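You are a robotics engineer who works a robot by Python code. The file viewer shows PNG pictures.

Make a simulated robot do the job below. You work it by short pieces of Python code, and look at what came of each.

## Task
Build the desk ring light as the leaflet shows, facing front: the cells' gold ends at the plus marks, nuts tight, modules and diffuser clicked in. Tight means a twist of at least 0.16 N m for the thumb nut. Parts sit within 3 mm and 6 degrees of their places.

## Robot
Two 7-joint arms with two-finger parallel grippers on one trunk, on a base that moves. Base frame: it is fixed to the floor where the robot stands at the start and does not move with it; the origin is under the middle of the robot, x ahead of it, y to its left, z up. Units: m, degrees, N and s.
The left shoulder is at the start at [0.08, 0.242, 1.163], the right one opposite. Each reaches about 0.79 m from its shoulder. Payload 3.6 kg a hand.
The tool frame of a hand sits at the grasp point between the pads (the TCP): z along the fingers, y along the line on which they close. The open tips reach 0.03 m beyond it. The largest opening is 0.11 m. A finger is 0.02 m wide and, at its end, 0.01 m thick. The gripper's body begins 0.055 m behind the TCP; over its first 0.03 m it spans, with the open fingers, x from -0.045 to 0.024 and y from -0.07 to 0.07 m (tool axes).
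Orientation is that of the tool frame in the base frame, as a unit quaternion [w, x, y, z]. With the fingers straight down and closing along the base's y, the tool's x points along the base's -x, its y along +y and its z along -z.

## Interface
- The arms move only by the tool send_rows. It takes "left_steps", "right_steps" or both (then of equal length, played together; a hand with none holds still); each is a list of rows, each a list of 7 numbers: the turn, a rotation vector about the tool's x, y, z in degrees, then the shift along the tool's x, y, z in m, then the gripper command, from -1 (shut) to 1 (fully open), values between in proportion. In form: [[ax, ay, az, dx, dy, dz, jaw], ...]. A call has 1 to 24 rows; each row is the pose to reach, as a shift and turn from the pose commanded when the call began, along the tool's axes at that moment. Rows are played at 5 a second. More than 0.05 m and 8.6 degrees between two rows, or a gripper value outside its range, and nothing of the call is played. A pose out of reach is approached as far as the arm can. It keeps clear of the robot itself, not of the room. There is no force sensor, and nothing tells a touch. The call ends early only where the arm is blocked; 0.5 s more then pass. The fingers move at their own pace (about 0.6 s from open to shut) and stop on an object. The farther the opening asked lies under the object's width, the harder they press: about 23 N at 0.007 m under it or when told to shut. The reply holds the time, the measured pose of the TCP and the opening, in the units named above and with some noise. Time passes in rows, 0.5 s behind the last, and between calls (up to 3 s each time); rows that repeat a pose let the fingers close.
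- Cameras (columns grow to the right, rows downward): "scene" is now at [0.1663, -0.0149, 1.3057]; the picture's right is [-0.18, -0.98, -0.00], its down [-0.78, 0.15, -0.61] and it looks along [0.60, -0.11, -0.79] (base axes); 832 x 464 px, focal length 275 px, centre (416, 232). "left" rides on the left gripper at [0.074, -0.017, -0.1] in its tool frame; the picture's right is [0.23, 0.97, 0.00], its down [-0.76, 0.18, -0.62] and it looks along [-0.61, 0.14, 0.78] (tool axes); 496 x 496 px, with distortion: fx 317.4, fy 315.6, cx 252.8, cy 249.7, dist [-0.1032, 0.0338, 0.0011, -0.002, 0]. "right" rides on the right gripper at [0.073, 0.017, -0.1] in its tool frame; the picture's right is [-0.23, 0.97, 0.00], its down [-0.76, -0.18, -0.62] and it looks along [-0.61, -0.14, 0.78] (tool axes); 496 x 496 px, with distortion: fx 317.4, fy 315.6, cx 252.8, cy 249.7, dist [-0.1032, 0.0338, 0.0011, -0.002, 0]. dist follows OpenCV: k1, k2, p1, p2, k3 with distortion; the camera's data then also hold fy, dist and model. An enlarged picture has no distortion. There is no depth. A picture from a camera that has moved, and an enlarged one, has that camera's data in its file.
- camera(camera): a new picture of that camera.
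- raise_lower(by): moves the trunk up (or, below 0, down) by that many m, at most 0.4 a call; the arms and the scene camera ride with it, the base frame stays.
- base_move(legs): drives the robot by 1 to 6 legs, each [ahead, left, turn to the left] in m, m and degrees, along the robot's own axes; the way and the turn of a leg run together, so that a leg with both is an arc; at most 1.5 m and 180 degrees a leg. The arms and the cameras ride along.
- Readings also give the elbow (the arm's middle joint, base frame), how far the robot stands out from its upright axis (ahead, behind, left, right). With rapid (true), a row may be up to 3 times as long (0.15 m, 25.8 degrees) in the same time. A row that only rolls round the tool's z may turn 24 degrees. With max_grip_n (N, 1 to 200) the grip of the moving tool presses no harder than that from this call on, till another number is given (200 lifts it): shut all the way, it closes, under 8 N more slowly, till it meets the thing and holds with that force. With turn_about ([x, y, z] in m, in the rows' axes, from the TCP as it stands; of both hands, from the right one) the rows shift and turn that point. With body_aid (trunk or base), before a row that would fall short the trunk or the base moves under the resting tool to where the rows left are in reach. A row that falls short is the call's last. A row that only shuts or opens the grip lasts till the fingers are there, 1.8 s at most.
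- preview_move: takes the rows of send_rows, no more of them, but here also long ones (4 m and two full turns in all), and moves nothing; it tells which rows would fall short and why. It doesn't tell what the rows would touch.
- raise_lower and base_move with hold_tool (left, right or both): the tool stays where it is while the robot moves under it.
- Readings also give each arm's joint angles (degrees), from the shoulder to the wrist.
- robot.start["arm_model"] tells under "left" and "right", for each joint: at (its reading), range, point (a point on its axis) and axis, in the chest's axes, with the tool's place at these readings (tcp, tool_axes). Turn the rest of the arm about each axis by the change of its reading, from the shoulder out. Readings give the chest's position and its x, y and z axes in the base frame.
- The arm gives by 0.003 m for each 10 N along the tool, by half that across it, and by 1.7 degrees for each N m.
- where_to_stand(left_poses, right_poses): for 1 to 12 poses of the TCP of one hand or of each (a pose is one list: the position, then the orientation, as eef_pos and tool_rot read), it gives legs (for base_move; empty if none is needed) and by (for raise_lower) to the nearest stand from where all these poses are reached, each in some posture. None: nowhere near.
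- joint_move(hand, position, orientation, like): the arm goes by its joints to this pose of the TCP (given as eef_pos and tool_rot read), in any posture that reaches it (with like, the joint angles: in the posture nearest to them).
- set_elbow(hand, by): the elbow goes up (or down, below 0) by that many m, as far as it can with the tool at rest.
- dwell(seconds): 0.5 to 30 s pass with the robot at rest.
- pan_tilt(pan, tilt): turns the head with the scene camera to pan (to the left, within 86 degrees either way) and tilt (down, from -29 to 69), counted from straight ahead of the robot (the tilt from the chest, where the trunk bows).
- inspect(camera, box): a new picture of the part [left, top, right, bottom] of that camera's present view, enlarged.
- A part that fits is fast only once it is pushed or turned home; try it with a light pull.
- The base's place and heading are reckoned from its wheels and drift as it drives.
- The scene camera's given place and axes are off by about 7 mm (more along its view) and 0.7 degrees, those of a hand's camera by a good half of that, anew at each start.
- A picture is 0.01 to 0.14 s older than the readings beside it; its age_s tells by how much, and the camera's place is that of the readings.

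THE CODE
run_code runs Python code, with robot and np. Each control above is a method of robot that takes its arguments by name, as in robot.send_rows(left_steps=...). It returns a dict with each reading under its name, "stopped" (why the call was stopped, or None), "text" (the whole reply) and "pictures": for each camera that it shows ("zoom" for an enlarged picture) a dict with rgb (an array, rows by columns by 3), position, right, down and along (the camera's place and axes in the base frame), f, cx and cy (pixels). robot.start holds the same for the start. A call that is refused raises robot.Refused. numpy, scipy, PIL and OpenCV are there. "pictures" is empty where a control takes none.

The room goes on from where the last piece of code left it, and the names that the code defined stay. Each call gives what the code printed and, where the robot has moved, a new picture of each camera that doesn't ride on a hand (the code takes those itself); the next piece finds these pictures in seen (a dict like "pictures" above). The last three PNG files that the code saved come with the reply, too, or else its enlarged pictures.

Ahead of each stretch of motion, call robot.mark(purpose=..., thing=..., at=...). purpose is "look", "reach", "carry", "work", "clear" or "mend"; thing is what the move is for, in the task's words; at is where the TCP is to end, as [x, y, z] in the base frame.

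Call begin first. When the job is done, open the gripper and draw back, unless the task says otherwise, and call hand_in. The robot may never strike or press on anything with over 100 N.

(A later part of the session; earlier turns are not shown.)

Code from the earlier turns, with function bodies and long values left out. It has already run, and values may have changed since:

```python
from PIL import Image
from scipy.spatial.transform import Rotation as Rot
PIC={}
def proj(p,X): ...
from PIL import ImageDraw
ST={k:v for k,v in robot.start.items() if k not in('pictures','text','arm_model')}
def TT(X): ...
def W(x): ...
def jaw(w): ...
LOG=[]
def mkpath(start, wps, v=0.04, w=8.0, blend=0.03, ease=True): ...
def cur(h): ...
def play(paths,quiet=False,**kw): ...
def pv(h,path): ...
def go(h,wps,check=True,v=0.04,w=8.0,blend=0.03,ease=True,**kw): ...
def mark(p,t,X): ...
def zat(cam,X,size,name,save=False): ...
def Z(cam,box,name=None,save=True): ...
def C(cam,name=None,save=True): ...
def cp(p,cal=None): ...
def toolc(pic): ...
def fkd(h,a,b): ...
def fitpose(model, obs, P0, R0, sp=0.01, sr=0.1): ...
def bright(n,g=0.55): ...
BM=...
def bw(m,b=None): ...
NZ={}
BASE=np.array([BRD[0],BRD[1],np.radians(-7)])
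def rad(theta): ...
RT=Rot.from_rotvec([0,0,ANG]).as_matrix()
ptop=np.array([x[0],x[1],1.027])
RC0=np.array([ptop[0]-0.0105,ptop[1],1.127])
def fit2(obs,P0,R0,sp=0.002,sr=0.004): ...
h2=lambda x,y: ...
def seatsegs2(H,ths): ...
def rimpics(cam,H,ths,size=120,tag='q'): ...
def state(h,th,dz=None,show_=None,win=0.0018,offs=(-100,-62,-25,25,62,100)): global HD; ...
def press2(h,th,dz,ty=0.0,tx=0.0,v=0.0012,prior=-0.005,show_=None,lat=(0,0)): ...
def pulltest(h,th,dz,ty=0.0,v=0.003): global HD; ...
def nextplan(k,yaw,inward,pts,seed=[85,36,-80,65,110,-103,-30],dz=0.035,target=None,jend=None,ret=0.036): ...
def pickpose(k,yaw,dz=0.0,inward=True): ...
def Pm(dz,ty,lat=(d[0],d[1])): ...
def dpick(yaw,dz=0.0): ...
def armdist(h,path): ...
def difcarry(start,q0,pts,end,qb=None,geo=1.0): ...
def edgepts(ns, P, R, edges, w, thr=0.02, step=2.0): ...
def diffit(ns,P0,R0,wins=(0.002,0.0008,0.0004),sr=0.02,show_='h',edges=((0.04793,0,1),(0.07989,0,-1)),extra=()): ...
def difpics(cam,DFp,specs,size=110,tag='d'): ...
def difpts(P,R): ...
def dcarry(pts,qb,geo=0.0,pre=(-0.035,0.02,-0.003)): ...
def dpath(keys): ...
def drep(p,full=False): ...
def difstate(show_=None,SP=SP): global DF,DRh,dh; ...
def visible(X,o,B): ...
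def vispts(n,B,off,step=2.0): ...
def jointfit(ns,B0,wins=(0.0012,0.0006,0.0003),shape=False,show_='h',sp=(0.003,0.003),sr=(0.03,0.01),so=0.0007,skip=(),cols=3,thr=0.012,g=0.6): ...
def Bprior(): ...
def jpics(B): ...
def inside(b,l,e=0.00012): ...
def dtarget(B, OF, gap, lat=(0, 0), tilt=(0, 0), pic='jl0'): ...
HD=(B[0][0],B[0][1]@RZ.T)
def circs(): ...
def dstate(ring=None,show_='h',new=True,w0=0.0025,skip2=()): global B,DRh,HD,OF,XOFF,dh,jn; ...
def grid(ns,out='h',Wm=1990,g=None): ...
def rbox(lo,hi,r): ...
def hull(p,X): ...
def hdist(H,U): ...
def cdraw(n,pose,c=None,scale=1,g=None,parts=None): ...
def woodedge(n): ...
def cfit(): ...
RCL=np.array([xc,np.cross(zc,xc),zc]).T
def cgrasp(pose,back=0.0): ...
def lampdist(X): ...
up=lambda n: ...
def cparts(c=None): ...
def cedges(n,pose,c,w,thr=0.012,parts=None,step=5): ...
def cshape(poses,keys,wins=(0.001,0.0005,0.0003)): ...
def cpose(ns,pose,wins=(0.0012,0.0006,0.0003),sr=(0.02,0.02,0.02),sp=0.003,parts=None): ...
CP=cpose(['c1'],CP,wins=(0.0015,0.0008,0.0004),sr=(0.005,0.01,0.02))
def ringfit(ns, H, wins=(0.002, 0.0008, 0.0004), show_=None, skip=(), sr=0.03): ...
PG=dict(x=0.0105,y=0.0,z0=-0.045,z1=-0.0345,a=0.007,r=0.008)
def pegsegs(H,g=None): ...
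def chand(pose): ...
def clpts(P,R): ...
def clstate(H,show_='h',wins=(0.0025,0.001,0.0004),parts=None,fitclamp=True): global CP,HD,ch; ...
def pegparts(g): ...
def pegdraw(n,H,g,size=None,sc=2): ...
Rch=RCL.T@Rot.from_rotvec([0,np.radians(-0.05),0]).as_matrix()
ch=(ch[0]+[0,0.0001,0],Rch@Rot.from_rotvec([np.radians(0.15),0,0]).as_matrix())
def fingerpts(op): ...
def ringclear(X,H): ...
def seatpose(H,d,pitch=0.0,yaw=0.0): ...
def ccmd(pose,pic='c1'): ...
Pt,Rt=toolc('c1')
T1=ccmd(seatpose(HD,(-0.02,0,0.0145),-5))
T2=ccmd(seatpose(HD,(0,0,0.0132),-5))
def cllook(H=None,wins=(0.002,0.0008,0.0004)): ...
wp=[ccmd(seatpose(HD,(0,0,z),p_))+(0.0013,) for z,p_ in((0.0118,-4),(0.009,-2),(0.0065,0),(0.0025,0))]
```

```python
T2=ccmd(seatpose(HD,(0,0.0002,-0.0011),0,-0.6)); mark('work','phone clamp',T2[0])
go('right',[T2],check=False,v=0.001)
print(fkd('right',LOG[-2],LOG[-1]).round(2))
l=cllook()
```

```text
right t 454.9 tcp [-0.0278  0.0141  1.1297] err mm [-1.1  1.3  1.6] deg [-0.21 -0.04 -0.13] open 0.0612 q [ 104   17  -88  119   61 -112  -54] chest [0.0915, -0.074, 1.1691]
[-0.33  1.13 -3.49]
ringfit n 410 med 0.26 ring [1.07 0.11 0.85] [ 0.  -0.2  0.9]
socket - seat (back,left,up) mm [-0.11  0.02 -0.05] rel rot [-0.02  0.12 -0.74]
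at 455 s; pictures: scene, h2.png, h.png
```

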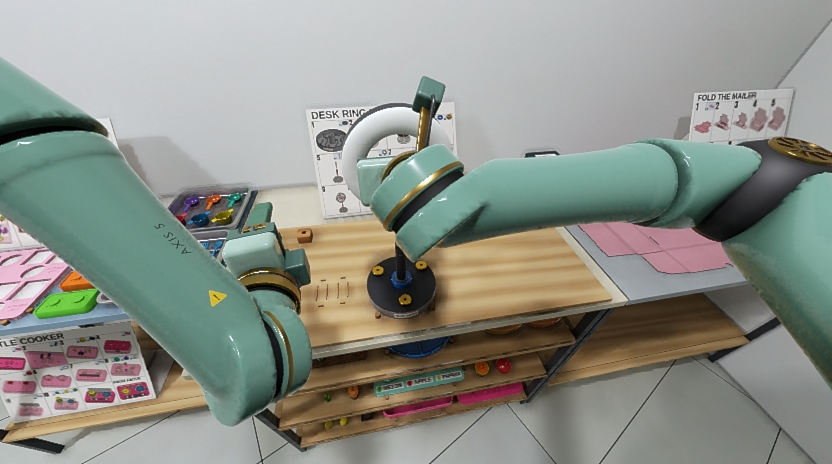

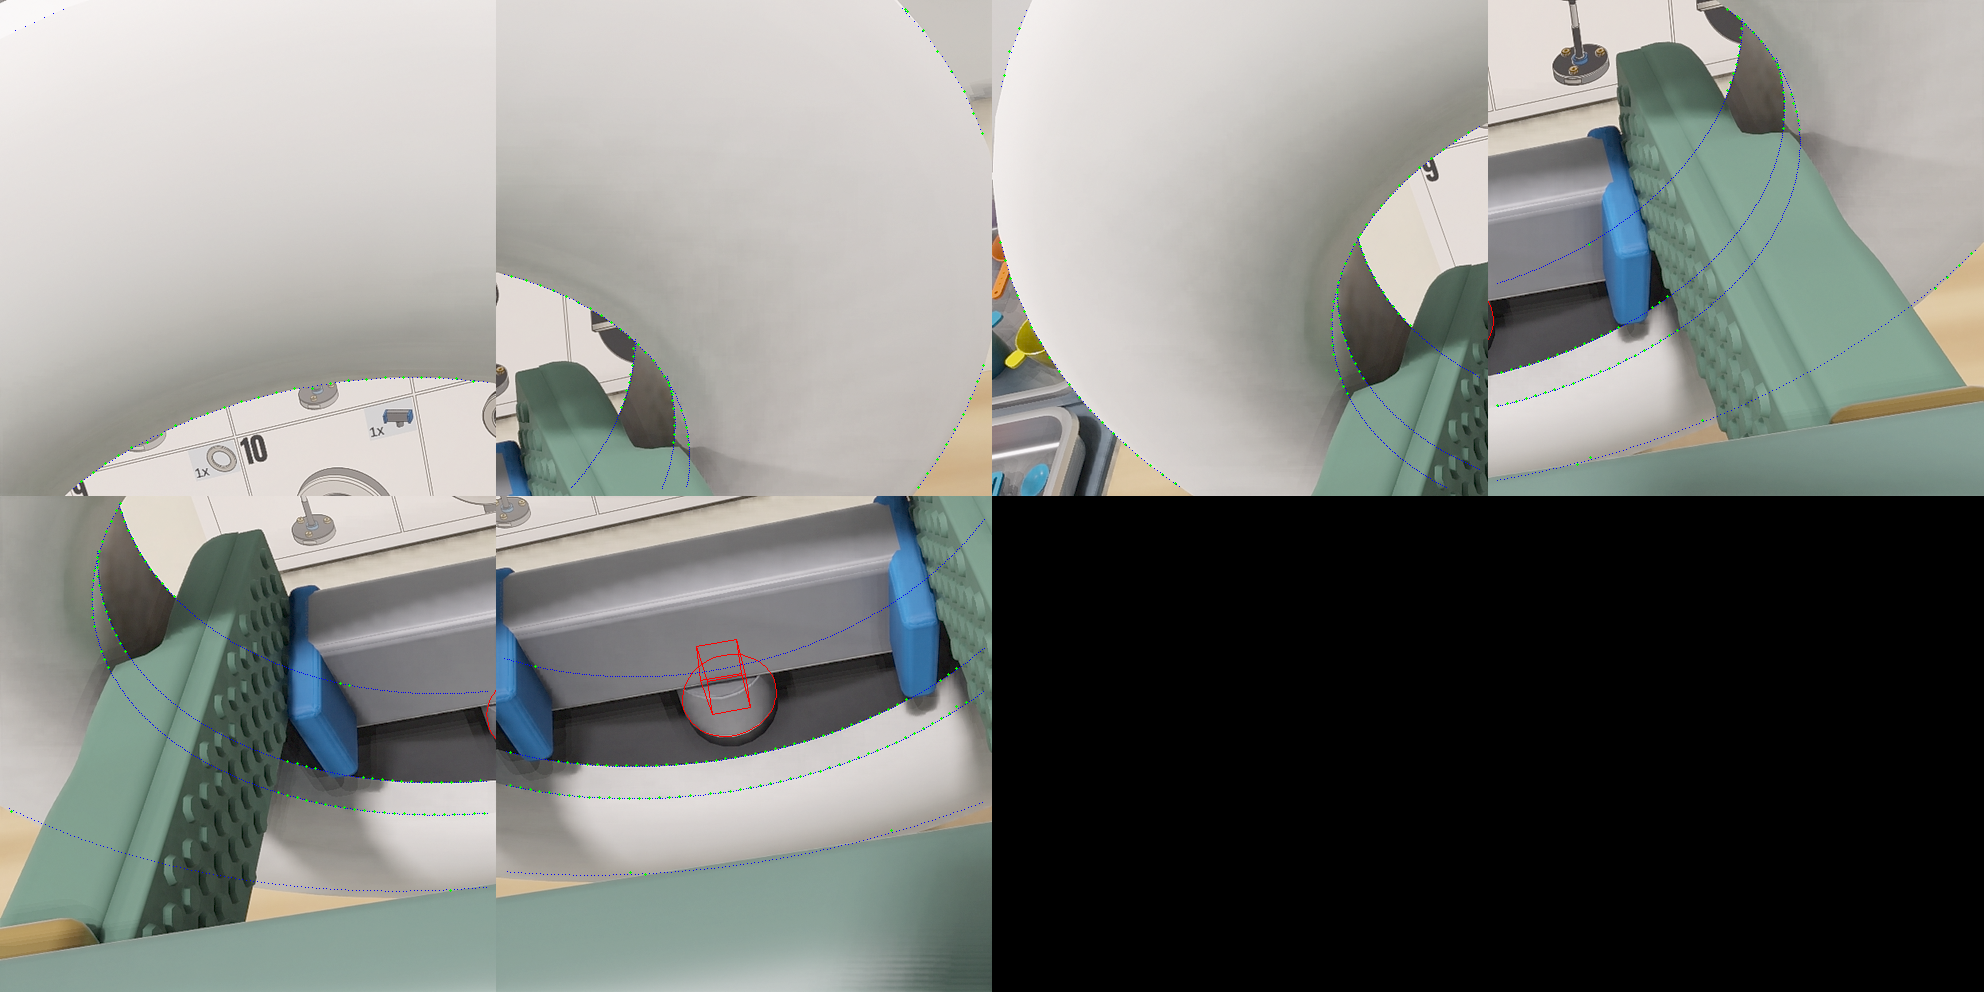

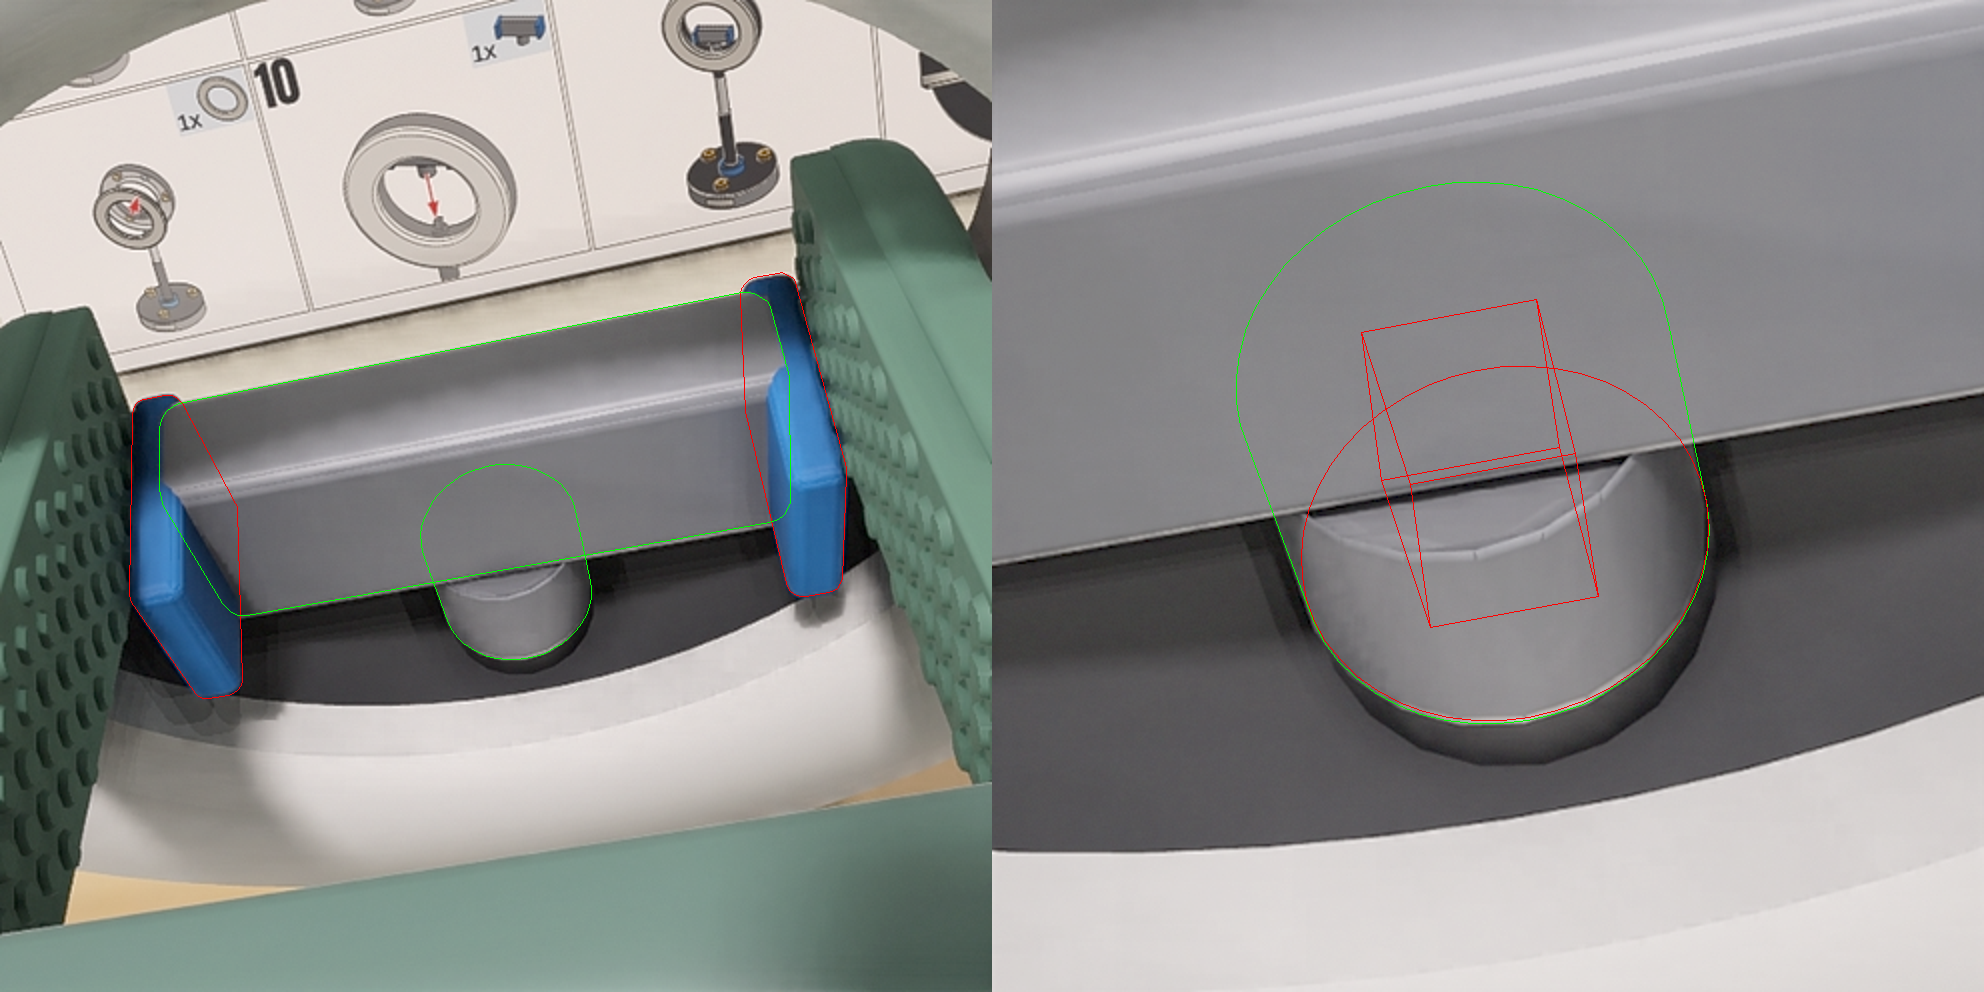

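```python
P,R,J=cur('right'); Pn=P+[0,0,0.0009]; jo=jaw(0.0662); bx=-HD[1][:,0]
p0=[(Pn,R,J),(Pn,R,jo),(Pn,R,jo)]
p1=mkpath((Pn,R,jo),[(Pn+bx*0.006+[0,0,0.0005],R,jo,0.003),(Pn+bx*0.03+[0,0,0.002],R,jo,0.008),(Pn+bx*0.052+[0,0,0.003],R,jo,0.015),(W([-0.088,-0.07,1.135]),R,jaw(0.075),0.03),(W([-0.07,-0.2,1.125]),R,jaw(0.09),0.035)],blend=0.008)
Pt,Rt=toolc('c1'); dP=Pt-Pn
print([round(1000*ringclear(Pk+dP+fingerpts((j+1)*0.055)@(Rk@R.T@Rt).T,HD),1) for Pk,Rk,j in p0+p1]); print(len(p0+p1),pv('right',p0+p1))
def fclamp(Pk,Rk,j):
    F=Pk+dP+np.array([[x,s*(j+1)*0.055/2,z] for s in(-1,1) for x in np.linspace(-0.01,0.01,5) for z in np.linspace(-0.01,0.03,9)])@Rk.T; X=CP[0]+np.vstack(list(cparts().values()))@CP[1].T
    return round(1000*np.linalg.norm(F[:,None]-X[None],axis=2).min(),1)
print([fclamp(*k) for k in p0+p1])
```

```text
[np.float64(27.9), np.float64(1.3), np.float64(1.3), np.float64(1.5), np.float64(1.6), np.float64(1.7), np.float64(1.9), np.float64(4.6), np.float64(11.9), np.float64(25.4), np.float64(29.5), np.float64(44.7), np.float64(33.2), np.float64(28.6), np.float64(40.2), np.float64(66.6), np.float64(79.9)]
17 every row is in reach
[np.float64(14.6), np.float64(2.3), np.float64(2.3), np.float64(2.6), np.float64(2.7), np.float64(2.3), np.float64(2.5), np.float64(5.6), np.float64(15.7), np.float64(29.4), np.float64(42.7), np.float64(37.0), np.float64(46.1), np.float64(66.9), np.float64(94.5), np.float64(124.4), np.float64(138.2)]
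at 455 s; pictures: scene
```

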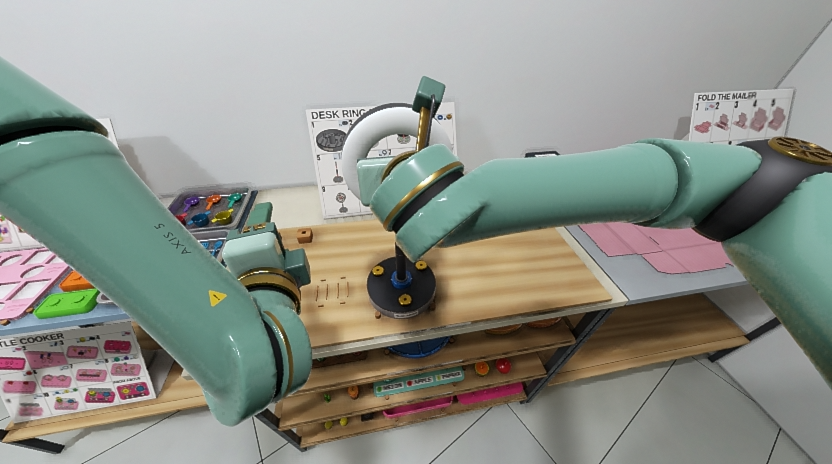

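```python
jo=jaw(0.0655)
p0=[(Pn,R,J),(Pn,R,jo),(Pn,R,jo)]
p1=mkpath((Pn,R,jo),[(Pn+bx*0.006+[0,0,0.0005],R,jo,0.003),(Pn+bx*0.03+[0,0,0.002],R,jo,0.008),(Pn+bx*0.05+[0,0,0.003],R,jaw(0.072),0.014)],blend=0.004)
mark('clear','phone clamp',p1[-1][0])
play({'right':p0+p1})
H=HD; ns=[]
for k,(th,r) in enumerate([(0,0.056),(60,0.058),(300,0.058),(120,0.05),(240,0.05),(180,0.046)]):
    zat('right',H[0]+H[1]@(rad(th)*r+[0.002,0,0]),150,f'rr{k}'); ns.append(f'rr{k}')
HD=ringfit(ns,H,wins=(0.0025,0.001,0.0004),show_='h2')
Cq=seatpose(HD,(0,0,0),0,-0.7); zat('right',Cq[0]+[0,0,0.018],150,'c1')
CP=cpose(['c1'],Cq,wins=(0.001,0.0005,0.0003),sr=(0.01,0.01,0.03),sp=0.001,parts=['jl','jr','sock'])
print('socket - seat',((CP[0]-seatpose(HD,(0,0,0))[0])@HD[1]*1000).round(2),'rel rot',np.degrees(Rot.from_matrix(HD[1].T@CP[1]).as_rotvec()).round(2))
grid([cdraw('c1',CP,scale=2,g=0.7),Image.fromarray(C('right')['rgb']).resize((992,992))])
```

```text
right t 457.3 tcp [-0.0762  0.0128  1.133 ] err mm [0.4 0.8 1.2] deg [-0.21 -0.52 -0.05] open 0.0684 q [ 105   18  -88  129   69 -124  -43] chest [0.0907, -0.0738, 1.169]
ringfit n 136 med 1.02 ring [ 2.63 -0.5  -0.7 ] [ 0.   -0.8   2.27]
clamp n {'jl': 24, 'jr': 10} med 1.32 table [-0.0035  0.0137  1.0819] [ 0.36 -0.89  2.21] TCP in clamp [-72.04   2.65  52.17] [-0.52  0.3  -1.97]
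socket - seat [ 0.51  0.49 -0.44] rel rot [ 0.35 -0.1  -0.07]
at 457 s; pictures: scene, h2.png, h.png
```

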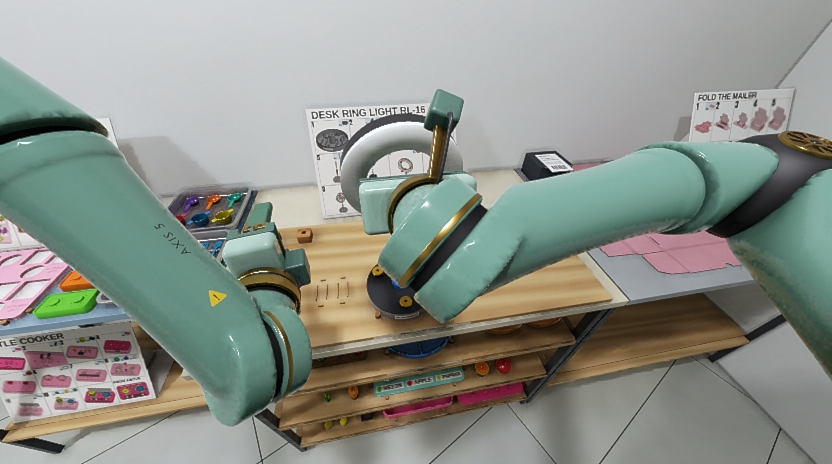

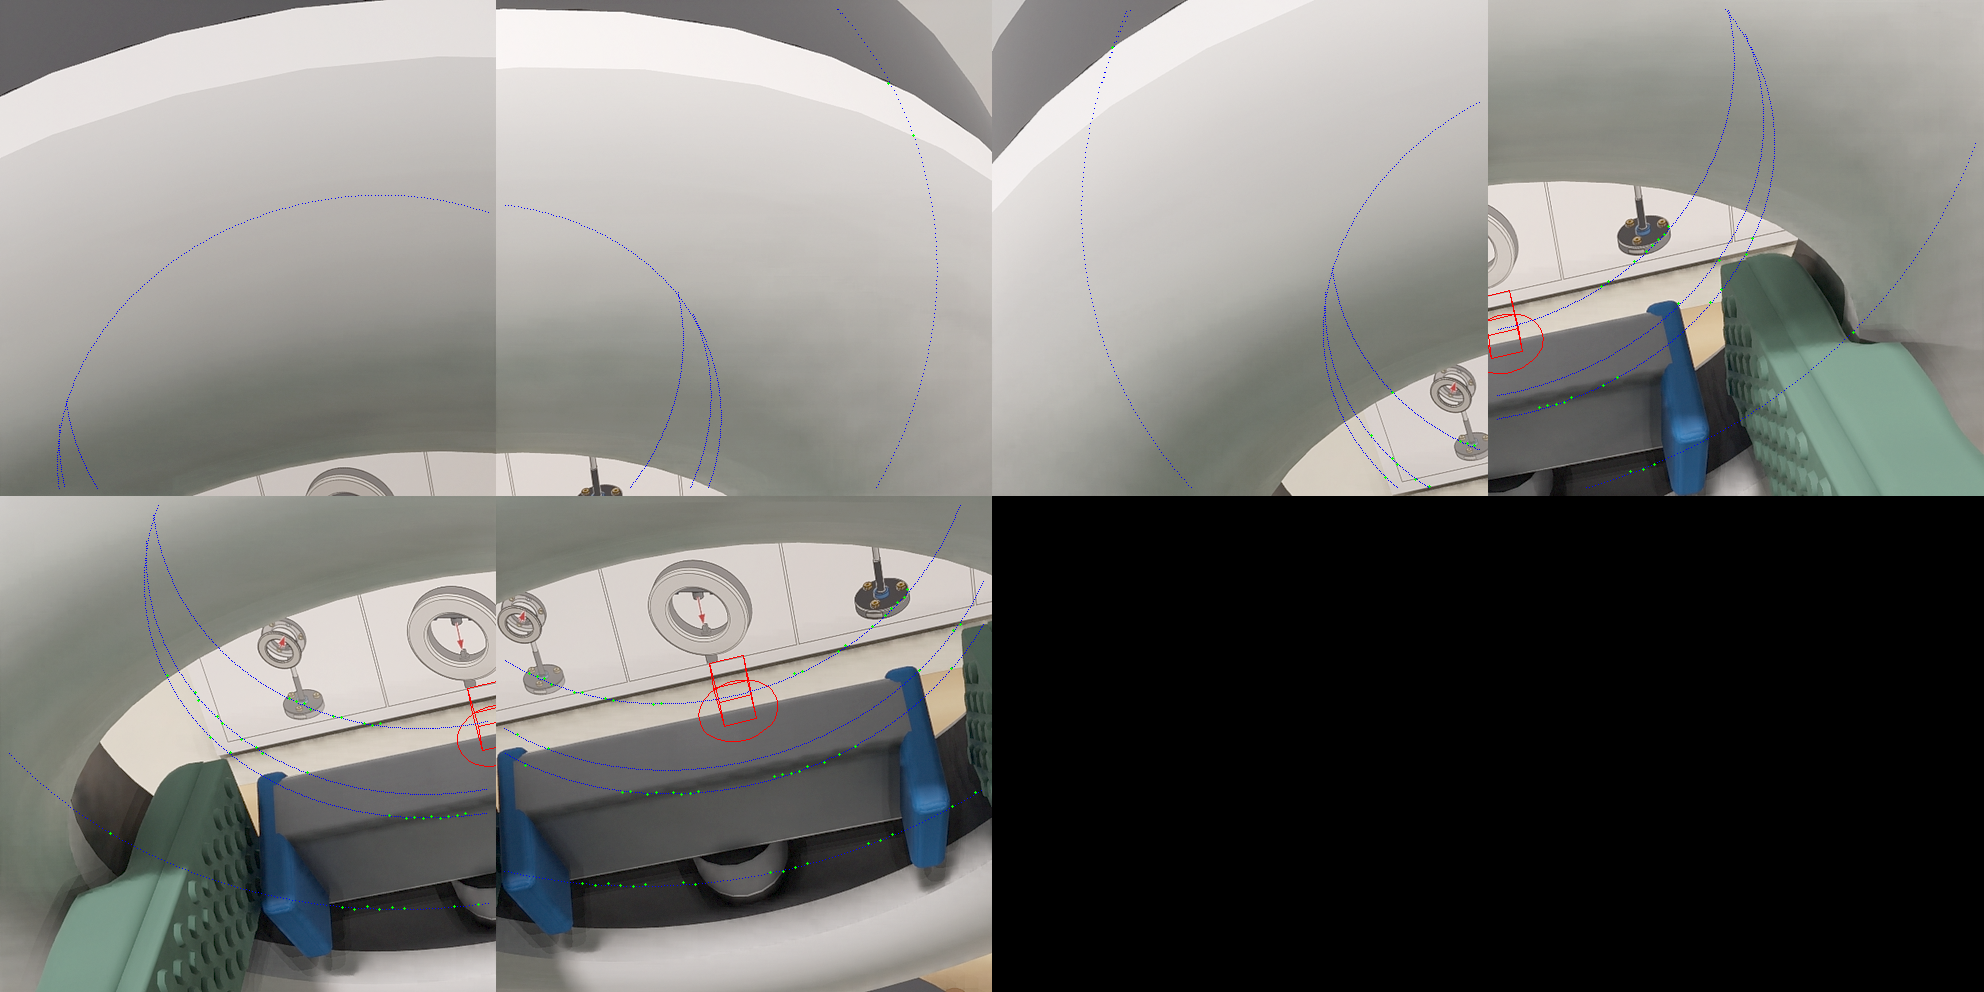

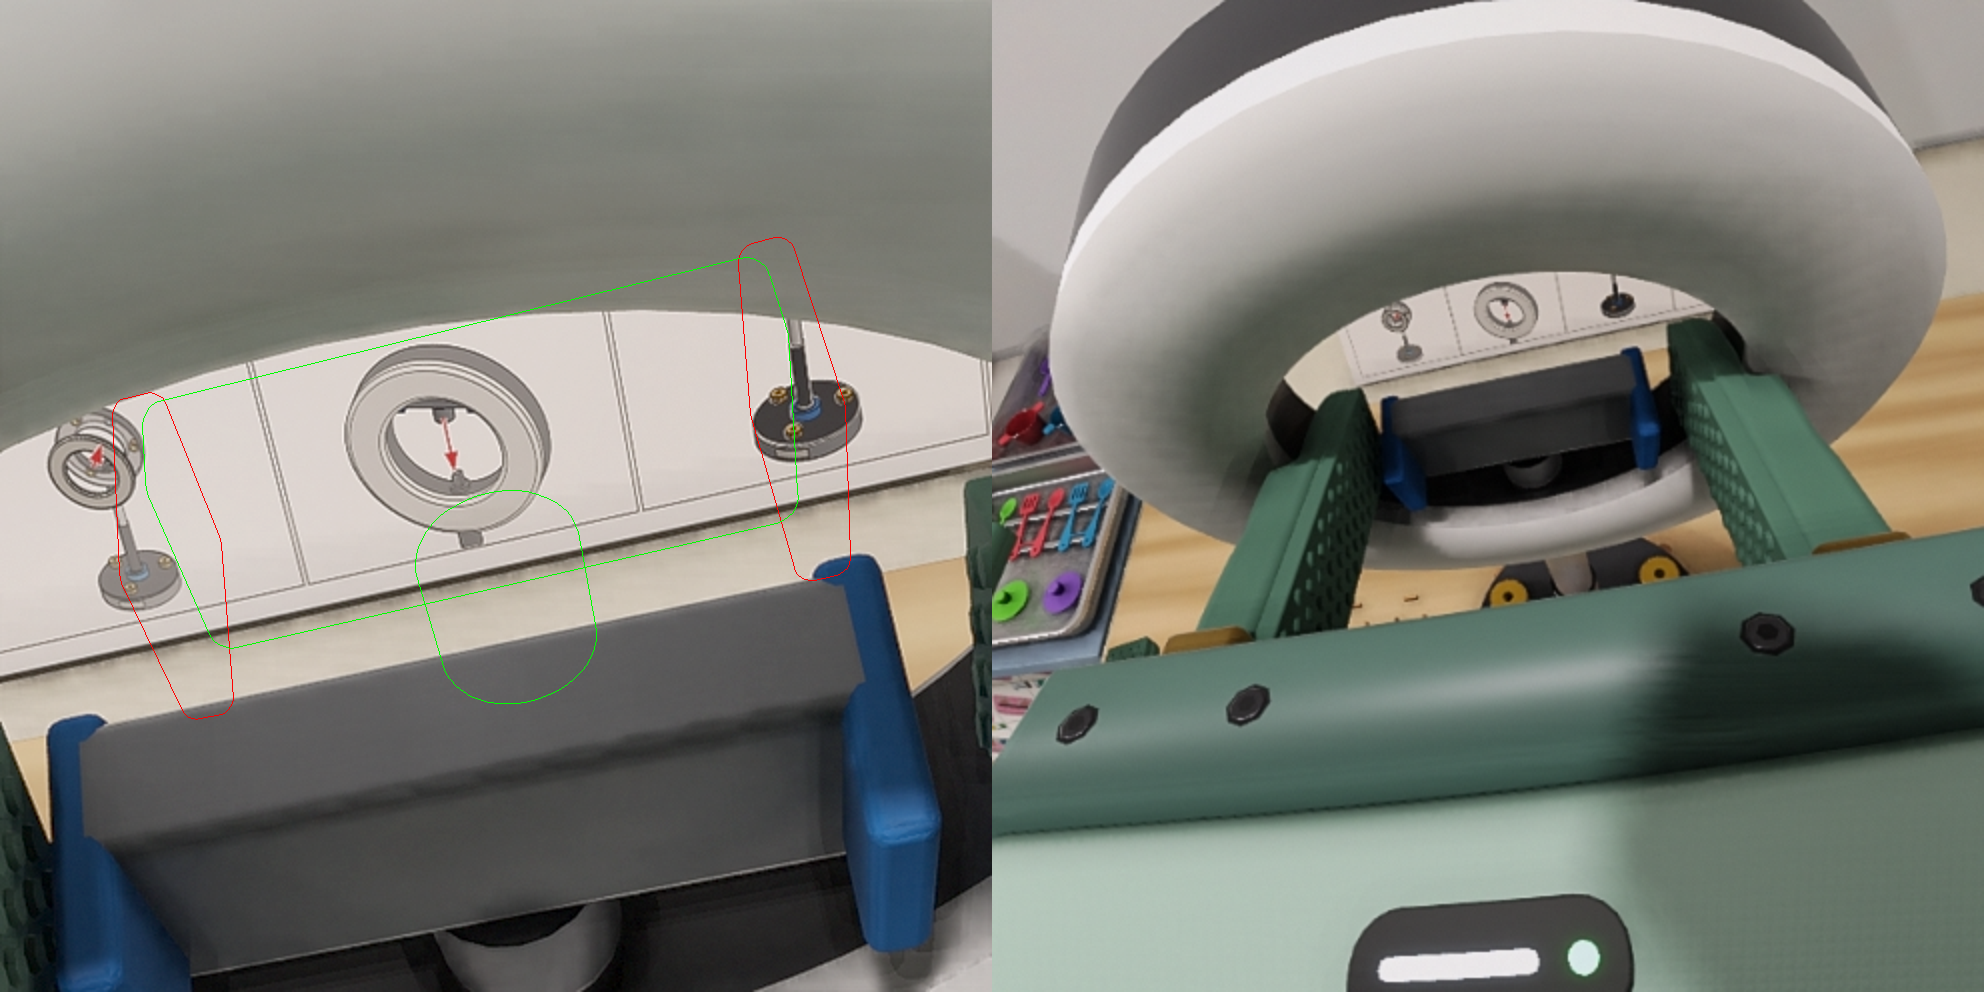

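```python
print({k:v for k,v in ST.items() if 'right' in k})
Z('scene',[330,240,480,330],'m_base',False); Z('scene',[310,95,490,230],'m_ring',False); C('left','l0',False); C('right','r0',False)
Z('left',[0,200,90,320],'m_lb',False)
upn=lambda n,s=2,g=0.7:Image.fromarray(bright(n,g)).resize((PIC[n]['rgb'].shape[1]*s,PIC[n]['rgb'].shape[0]*s),Image.BICUBIC)
grid([upn('m_base')],'h'); grid([upn('r0'),upn('l0')],'h2'); grid(['m_ring','m_lb'],'h3',g=0.7)
print(ptop)
```

```text
{'right_eef_pos': [0.4776, -0.2519, 1.133], 'right_tool_rot': [0.075, 0.809, -0.104, 0.573], 'right_opening': 0.0684, 'right_joint angles': [104.7, 17.6, -88.0, 128.6, 69.4, -124.5, -42.7], 'right_elbow': [0.2542, -0.4899, 1.1908], "right joints allow a turn about the tool's z of": [260.0, -160.0]}
[-0.0068  0.0134  1.027 ]
at 457 s; pictures: h.png, h2.png, h3.png
```

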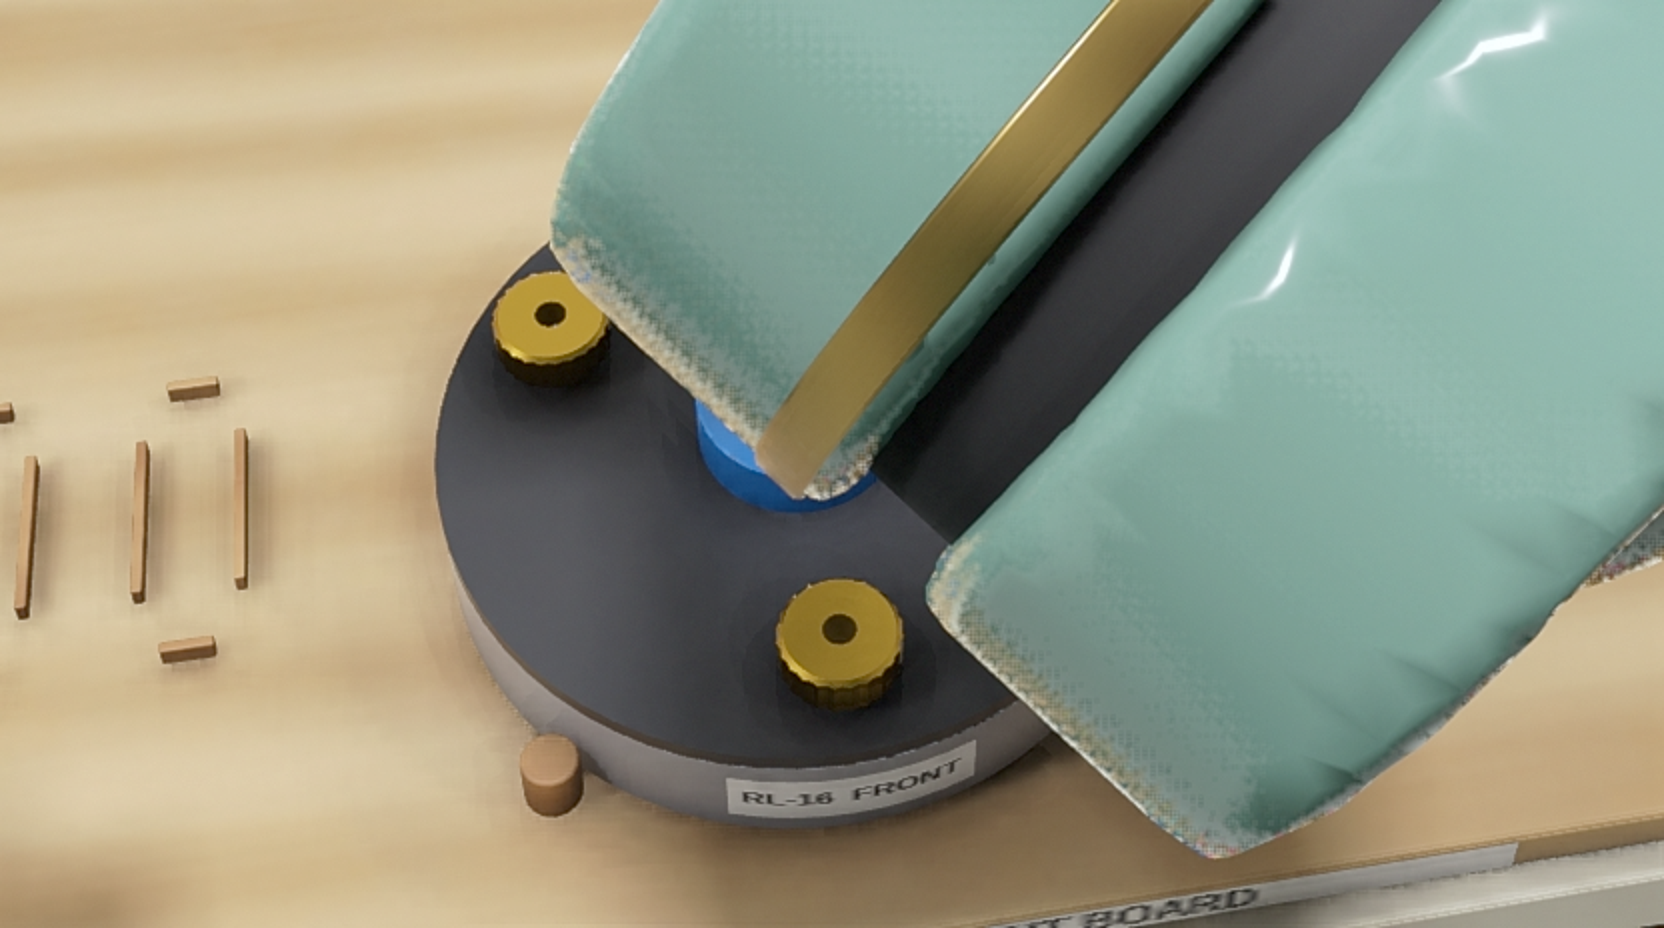

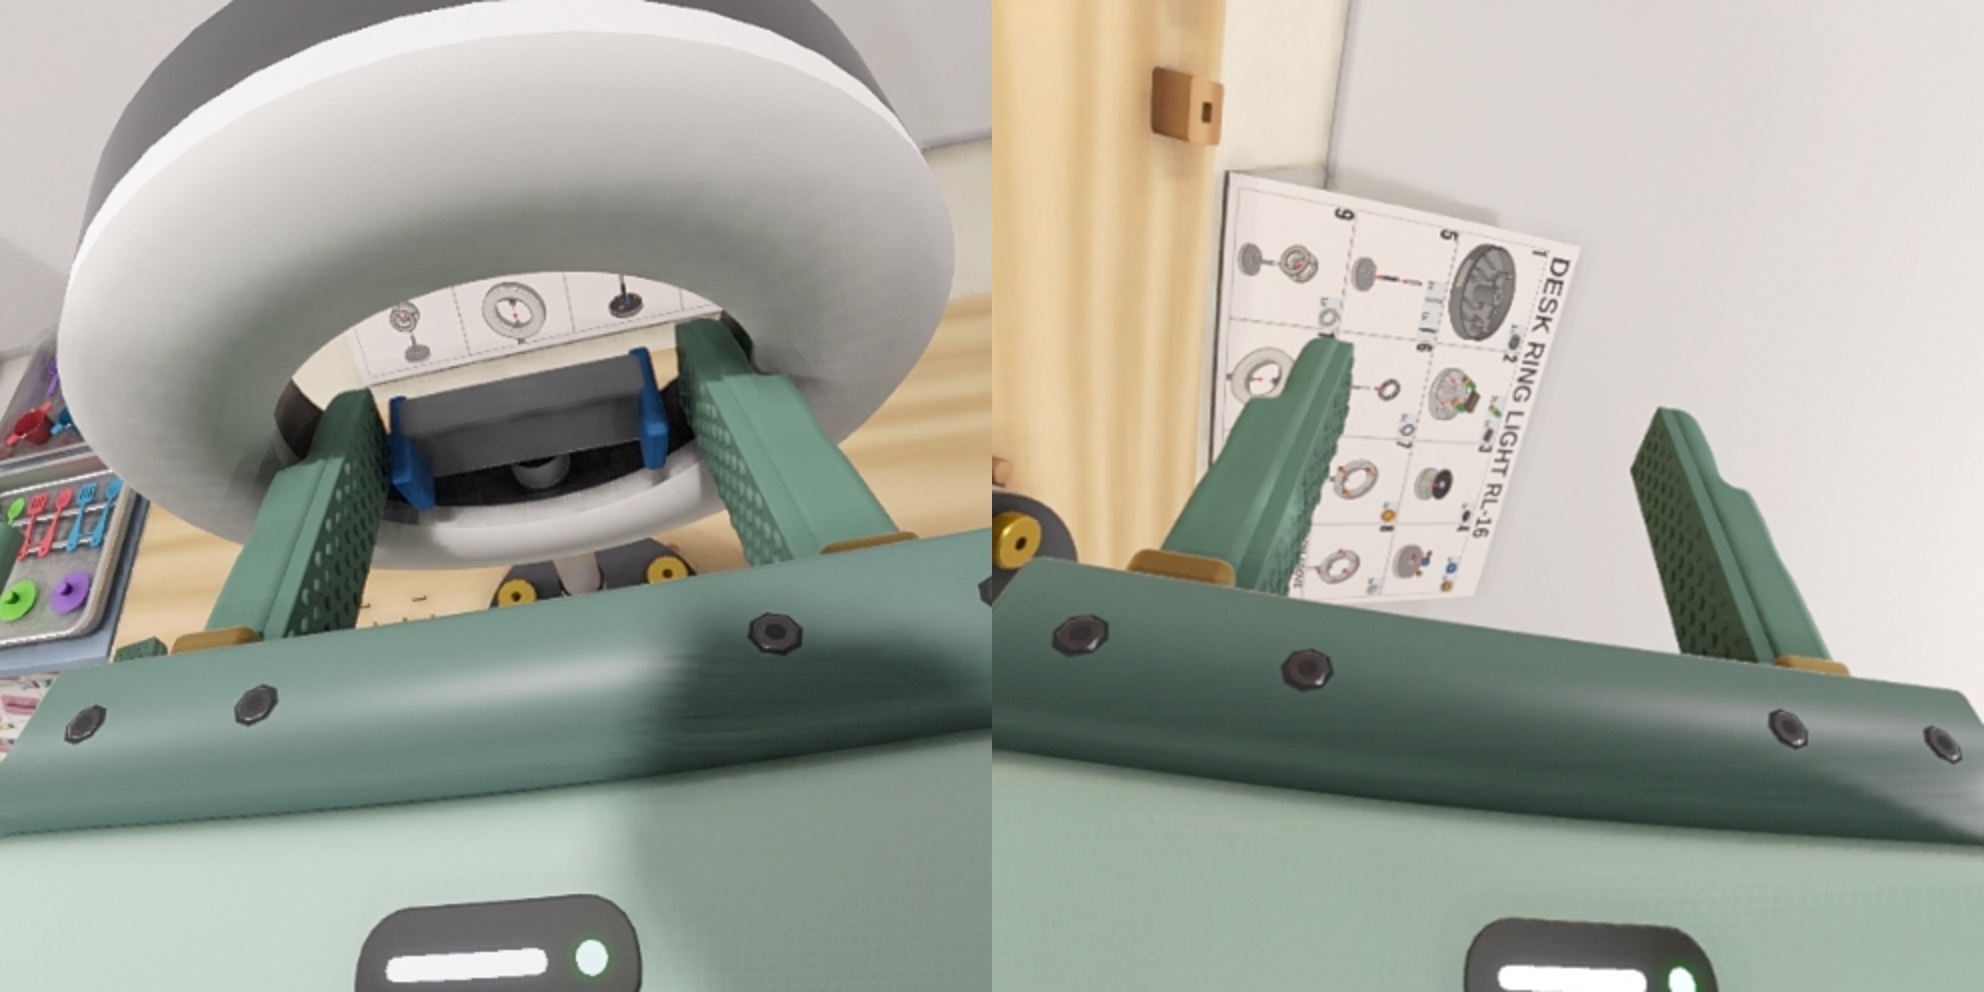

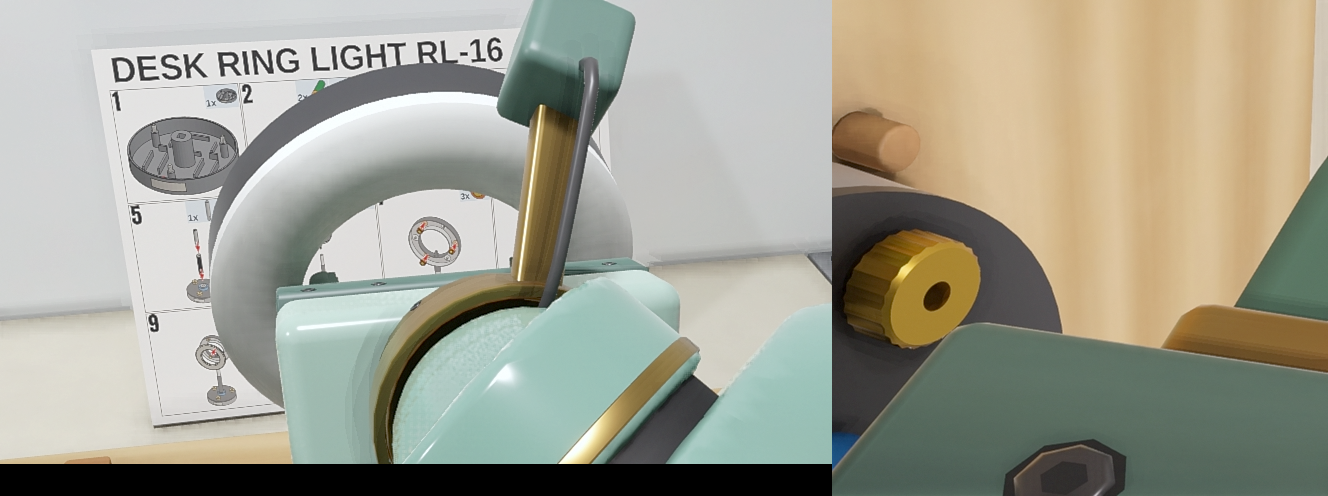

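```python
obs=[('r0',(0.08,-0.006),h2(575,31)),('r0',(0.08,-0.006),h2(57,345)),('r0',(0.08,-0.006),h2(954,250)),('r0',(0.08,-0.006),h2(450,567)),('r0',(0.08,-0.006),h2(120,500)),('r0',(0.08,-0.006),h2(900,385)),
     ('r0',(0.048,-0.006),h2(570,271)),('r0',(0.048,-0.006),h2(400,307)),('r0',(0.048,0.0),h2(560,510)),('r0',(0.048,0.0),h2(460,519)),
     ('m_ring',(0.08,0.0),(450,92)),('m_ring',(0.08,0.018),(430,63)),('m_ring',(0.048,-0.006),(445,189)),('m_ring',(0.08,-0.006),(633,250)),('m_ring',(0.08,-0.006),(213,290))]
Hg=(W(RC0+[-0.05,0,-0.003]),RT@Rot.from_rotvec(np.radians([0,-12,0])).as_matrix())
Hg=fit2(obs,*Hg,0.02,0.1); 
Rg=Hg[1]; xa=Rg[:,0]; ya=np.cross([0,0,1],xa); ya/=np.linalg.norm(ya); Hg=(Hg[0],np.array([xa,ya,np.cross(xa,ya)]).T)
print(((TT(Hg[0])-RC0)*1000).round(1),np.degrees(Rot.from_matrix(RT.T@Hg[1]).as_rotvec()).round(2))
def rr_pics(H):
    ns=[]
    for k,(th,r) in enumerate([(0,0.056),(60,0.064),(300,0.064),(120,0.05),(240,0.05),(180,0.056)]):
        zat('right',H[0]+H[1]@(rad(th)*r+[0.0,0,0]),170,f'rr{k}'); ns.append(f'rr{k}')
    return ns
HD=ringfit(rr_pics(Hg),Hg,wins=(0.002,0.001,0.0004),show_='h2')
print(BM, BASE, NZ)
```

```text
fit res [  2.9  -4.9  -2.9 -31.4  12.  -10.5   9.7   4.5  27.4  17.4  -0.1   0.
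   1.3   3.   -8.2]
[-46.7   1.9   5.4] [ 0.13 -9.44  1.6 ]
ringfit n 424 med 0.63 ring [-45.24   1.41   5.17] [ 0.14 -8.82  1.46]
{'sq': array([0.    , 0.    , 0.8571]), 'F': array([-0.056 ,  0.    ,  0.8477]), 'L': array([0.028 , 0.0485, 0.8477]), 'R': array([ 0.028 , -0.0485,  0.8477])} [-0.0073  0.014  -0.0036] {'nR': 0.8546, 'nF': 0.8546, 'nL': 0.8546}
at 457 s; pictures: h2.png
```

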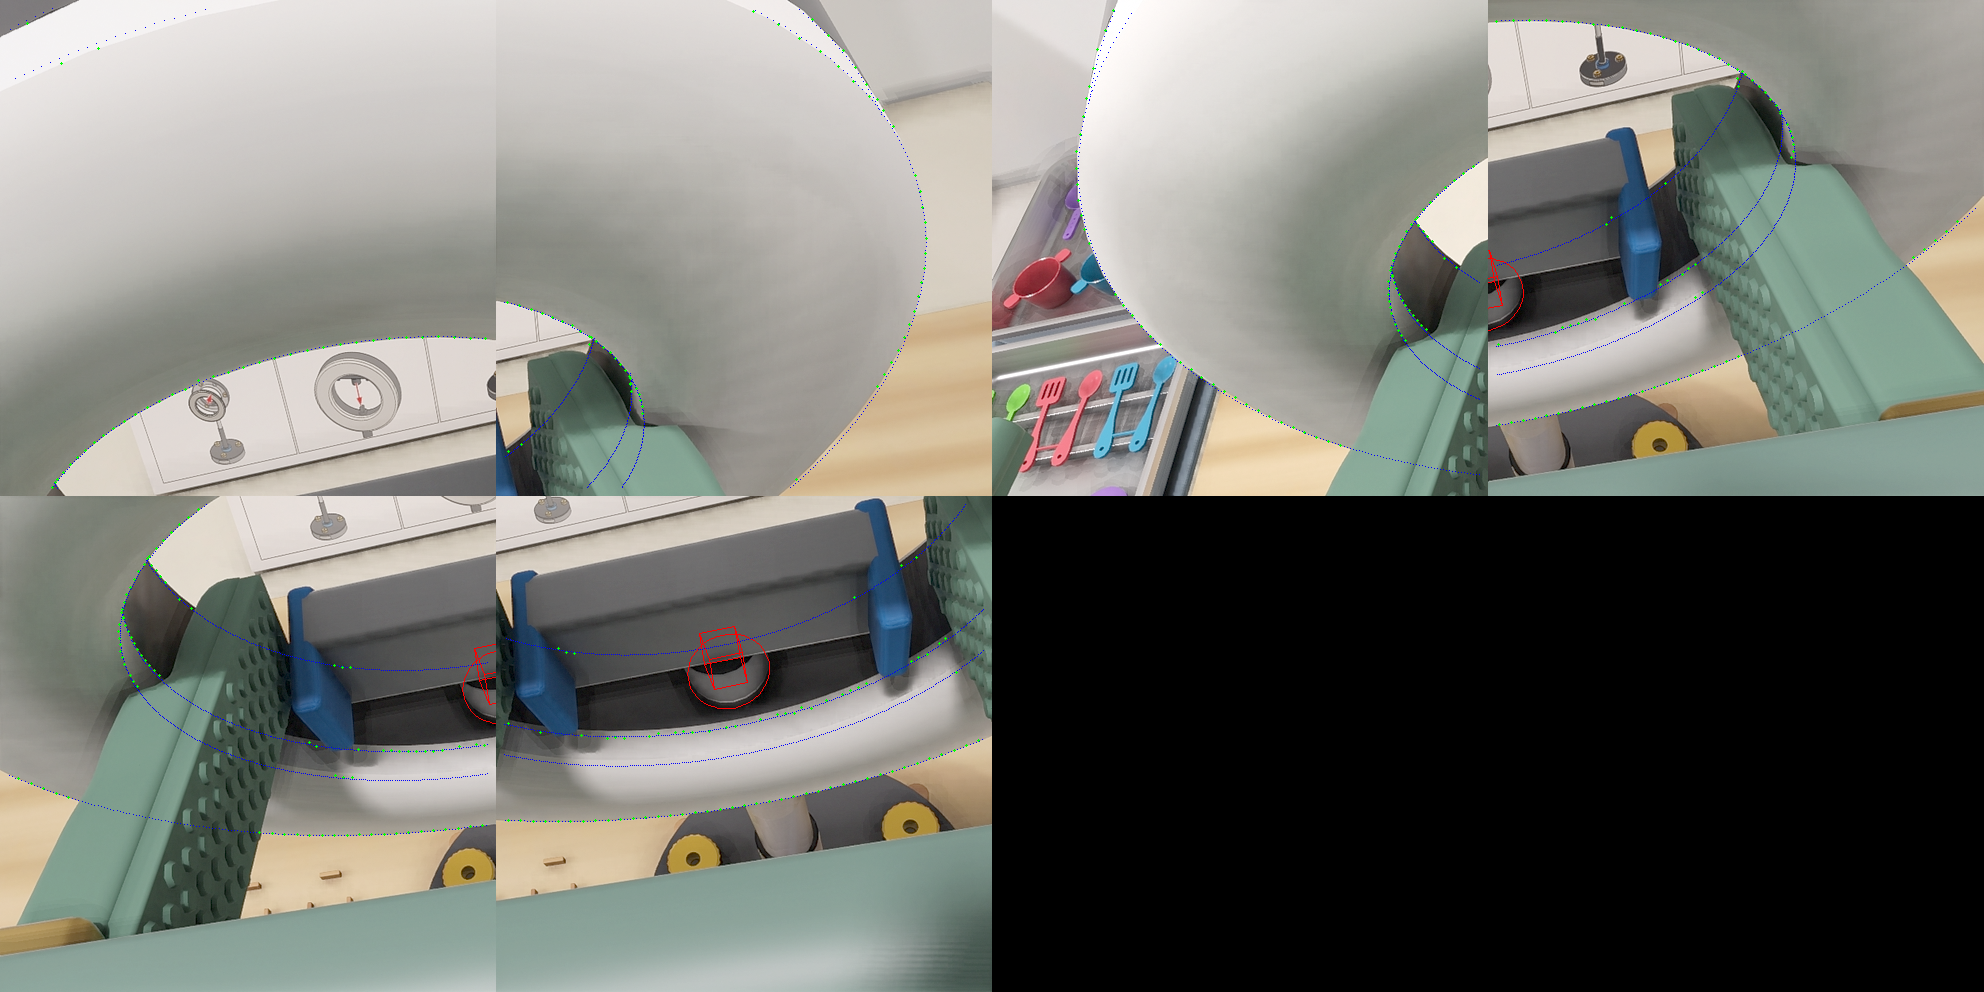

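```python
Z('right',[0,0,300,300],'ra',False); Z('right',[196,0,496,300],'rb',False)
H=HD
for w in((0.003,0.002,0.001),(0.002,0.001,0.0004)): H=ringfit(['ra','rb','m_ring','rr0','rr1','rr2','rr3','rr4','rr5'],H,wins=w,show_='h2',sr=0.1)
HD=H
mod={k:np.array([*BM[k][:2],0.8546-0.8123]) for k in 'FLR'}
Pb0=bw([0,0,0.8123]); Rb0=RT@Rot.from_rotvec([0,0,BASE[2]]).as_matrix()
Pb,Rb=fitpose(mod,[('m_base','L',h2(550,314)),('m_base','F',h2(840,629)),('rr5','L',(693-496,858-496)),('rr5','R',(910-496,827-496)),('m_lb','L',(937-832,296))],Pb0,Rb0,0.01,0.2)
print('base shift',((Pb-Pb0)@RT*1000).round(1),np.degrees(Rot.from_matrix(RT.T@Rb).as_rotvec()).round(2))
Pt,Rt=toolc('ra'); print('TCP in ring',((Pt-HD[0])@HD[1]*1000).round(1),np.degrees(Rot.from_matrix(HD[1].T@Rt@RCL.T).as_rotvec()).round(2))
F=(Pt+fingerpts(0.0684)@Rt.T-HD[0])@HD[1]; rr_=np.hypot(F[:,1],F[:,2])
for i in range(4):
    f=F[60*i:60*i+60]; print([( f[k]*1000).round(1).tolist()+[round(1000*rr_[60*i+k],1)] for k in(0,10,20,29,30)])
```

```text
ringfit n 1400 med 0.56 ring [-44.73   1.43   5.43] [ 0.15 -9.76  1.47]
ringfit n 1343 med 0.5 ring [-44.73   1.43   5.44] [ 0.15 -9.77  1.47]
fit res [-0.1 -0.   0.2  0.   0.2  0.9  0.5  0.1  0.3 -0.5]
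base shift [-1.4  1.3  3.8] [ 0.8  -2.87  0.12]
TCP in ring [-14.2  -1.2   3. ] [-0.29  9.17 -1.22]
[[8.1, 42.4, -20.7, np.float64(47.2)], [-0.7, 42.6, -15.8, np.float64(45.4)], [-9.4, 42.8, -10.9, np.float64(44.2)], [-17.2, 43.0, -6.6, np.float64(43.5)], [-18.0, 46.5, -6.1, np.float64(46.9)]]
[[17.8, 42.3, -3.2, np.float64(42.4)], [9.1, 42.5, 1.6, np.float64(42.6)], [0.4, 42.7, 6.5, np.float64(43.2)], [-7.5, 42.9, 10.9, np.float64(44.3)], [-8.3, 46.4, 11.4, np.float64(47.8)]]
[[6.2, -46.0, -20.1, np.float64(50.2)], [-2.5, -45.8, -15.2, np.float64(48.2)], [-11.2, -45.6, -10.3, np.float64(46.7)], [-19.1, -45.4, -6.0, np.float64(45.8)], [-20.0, -48.8, -5.4, np.float64(49.1)]]
[[16.0, -46.1, -2.6, np.float64(46.1)], [7.3, -45.9, 2.2, np.float64(45.9)], [-1.5, -45.6, 7.1, np.float64(46.2)], [-9.3, -45.5, 11.5, np.float64(46.9)], [-10.3, -48.9, 12.0, np.float64(50.4)]]
at 457 s; pictures: h2.png
```

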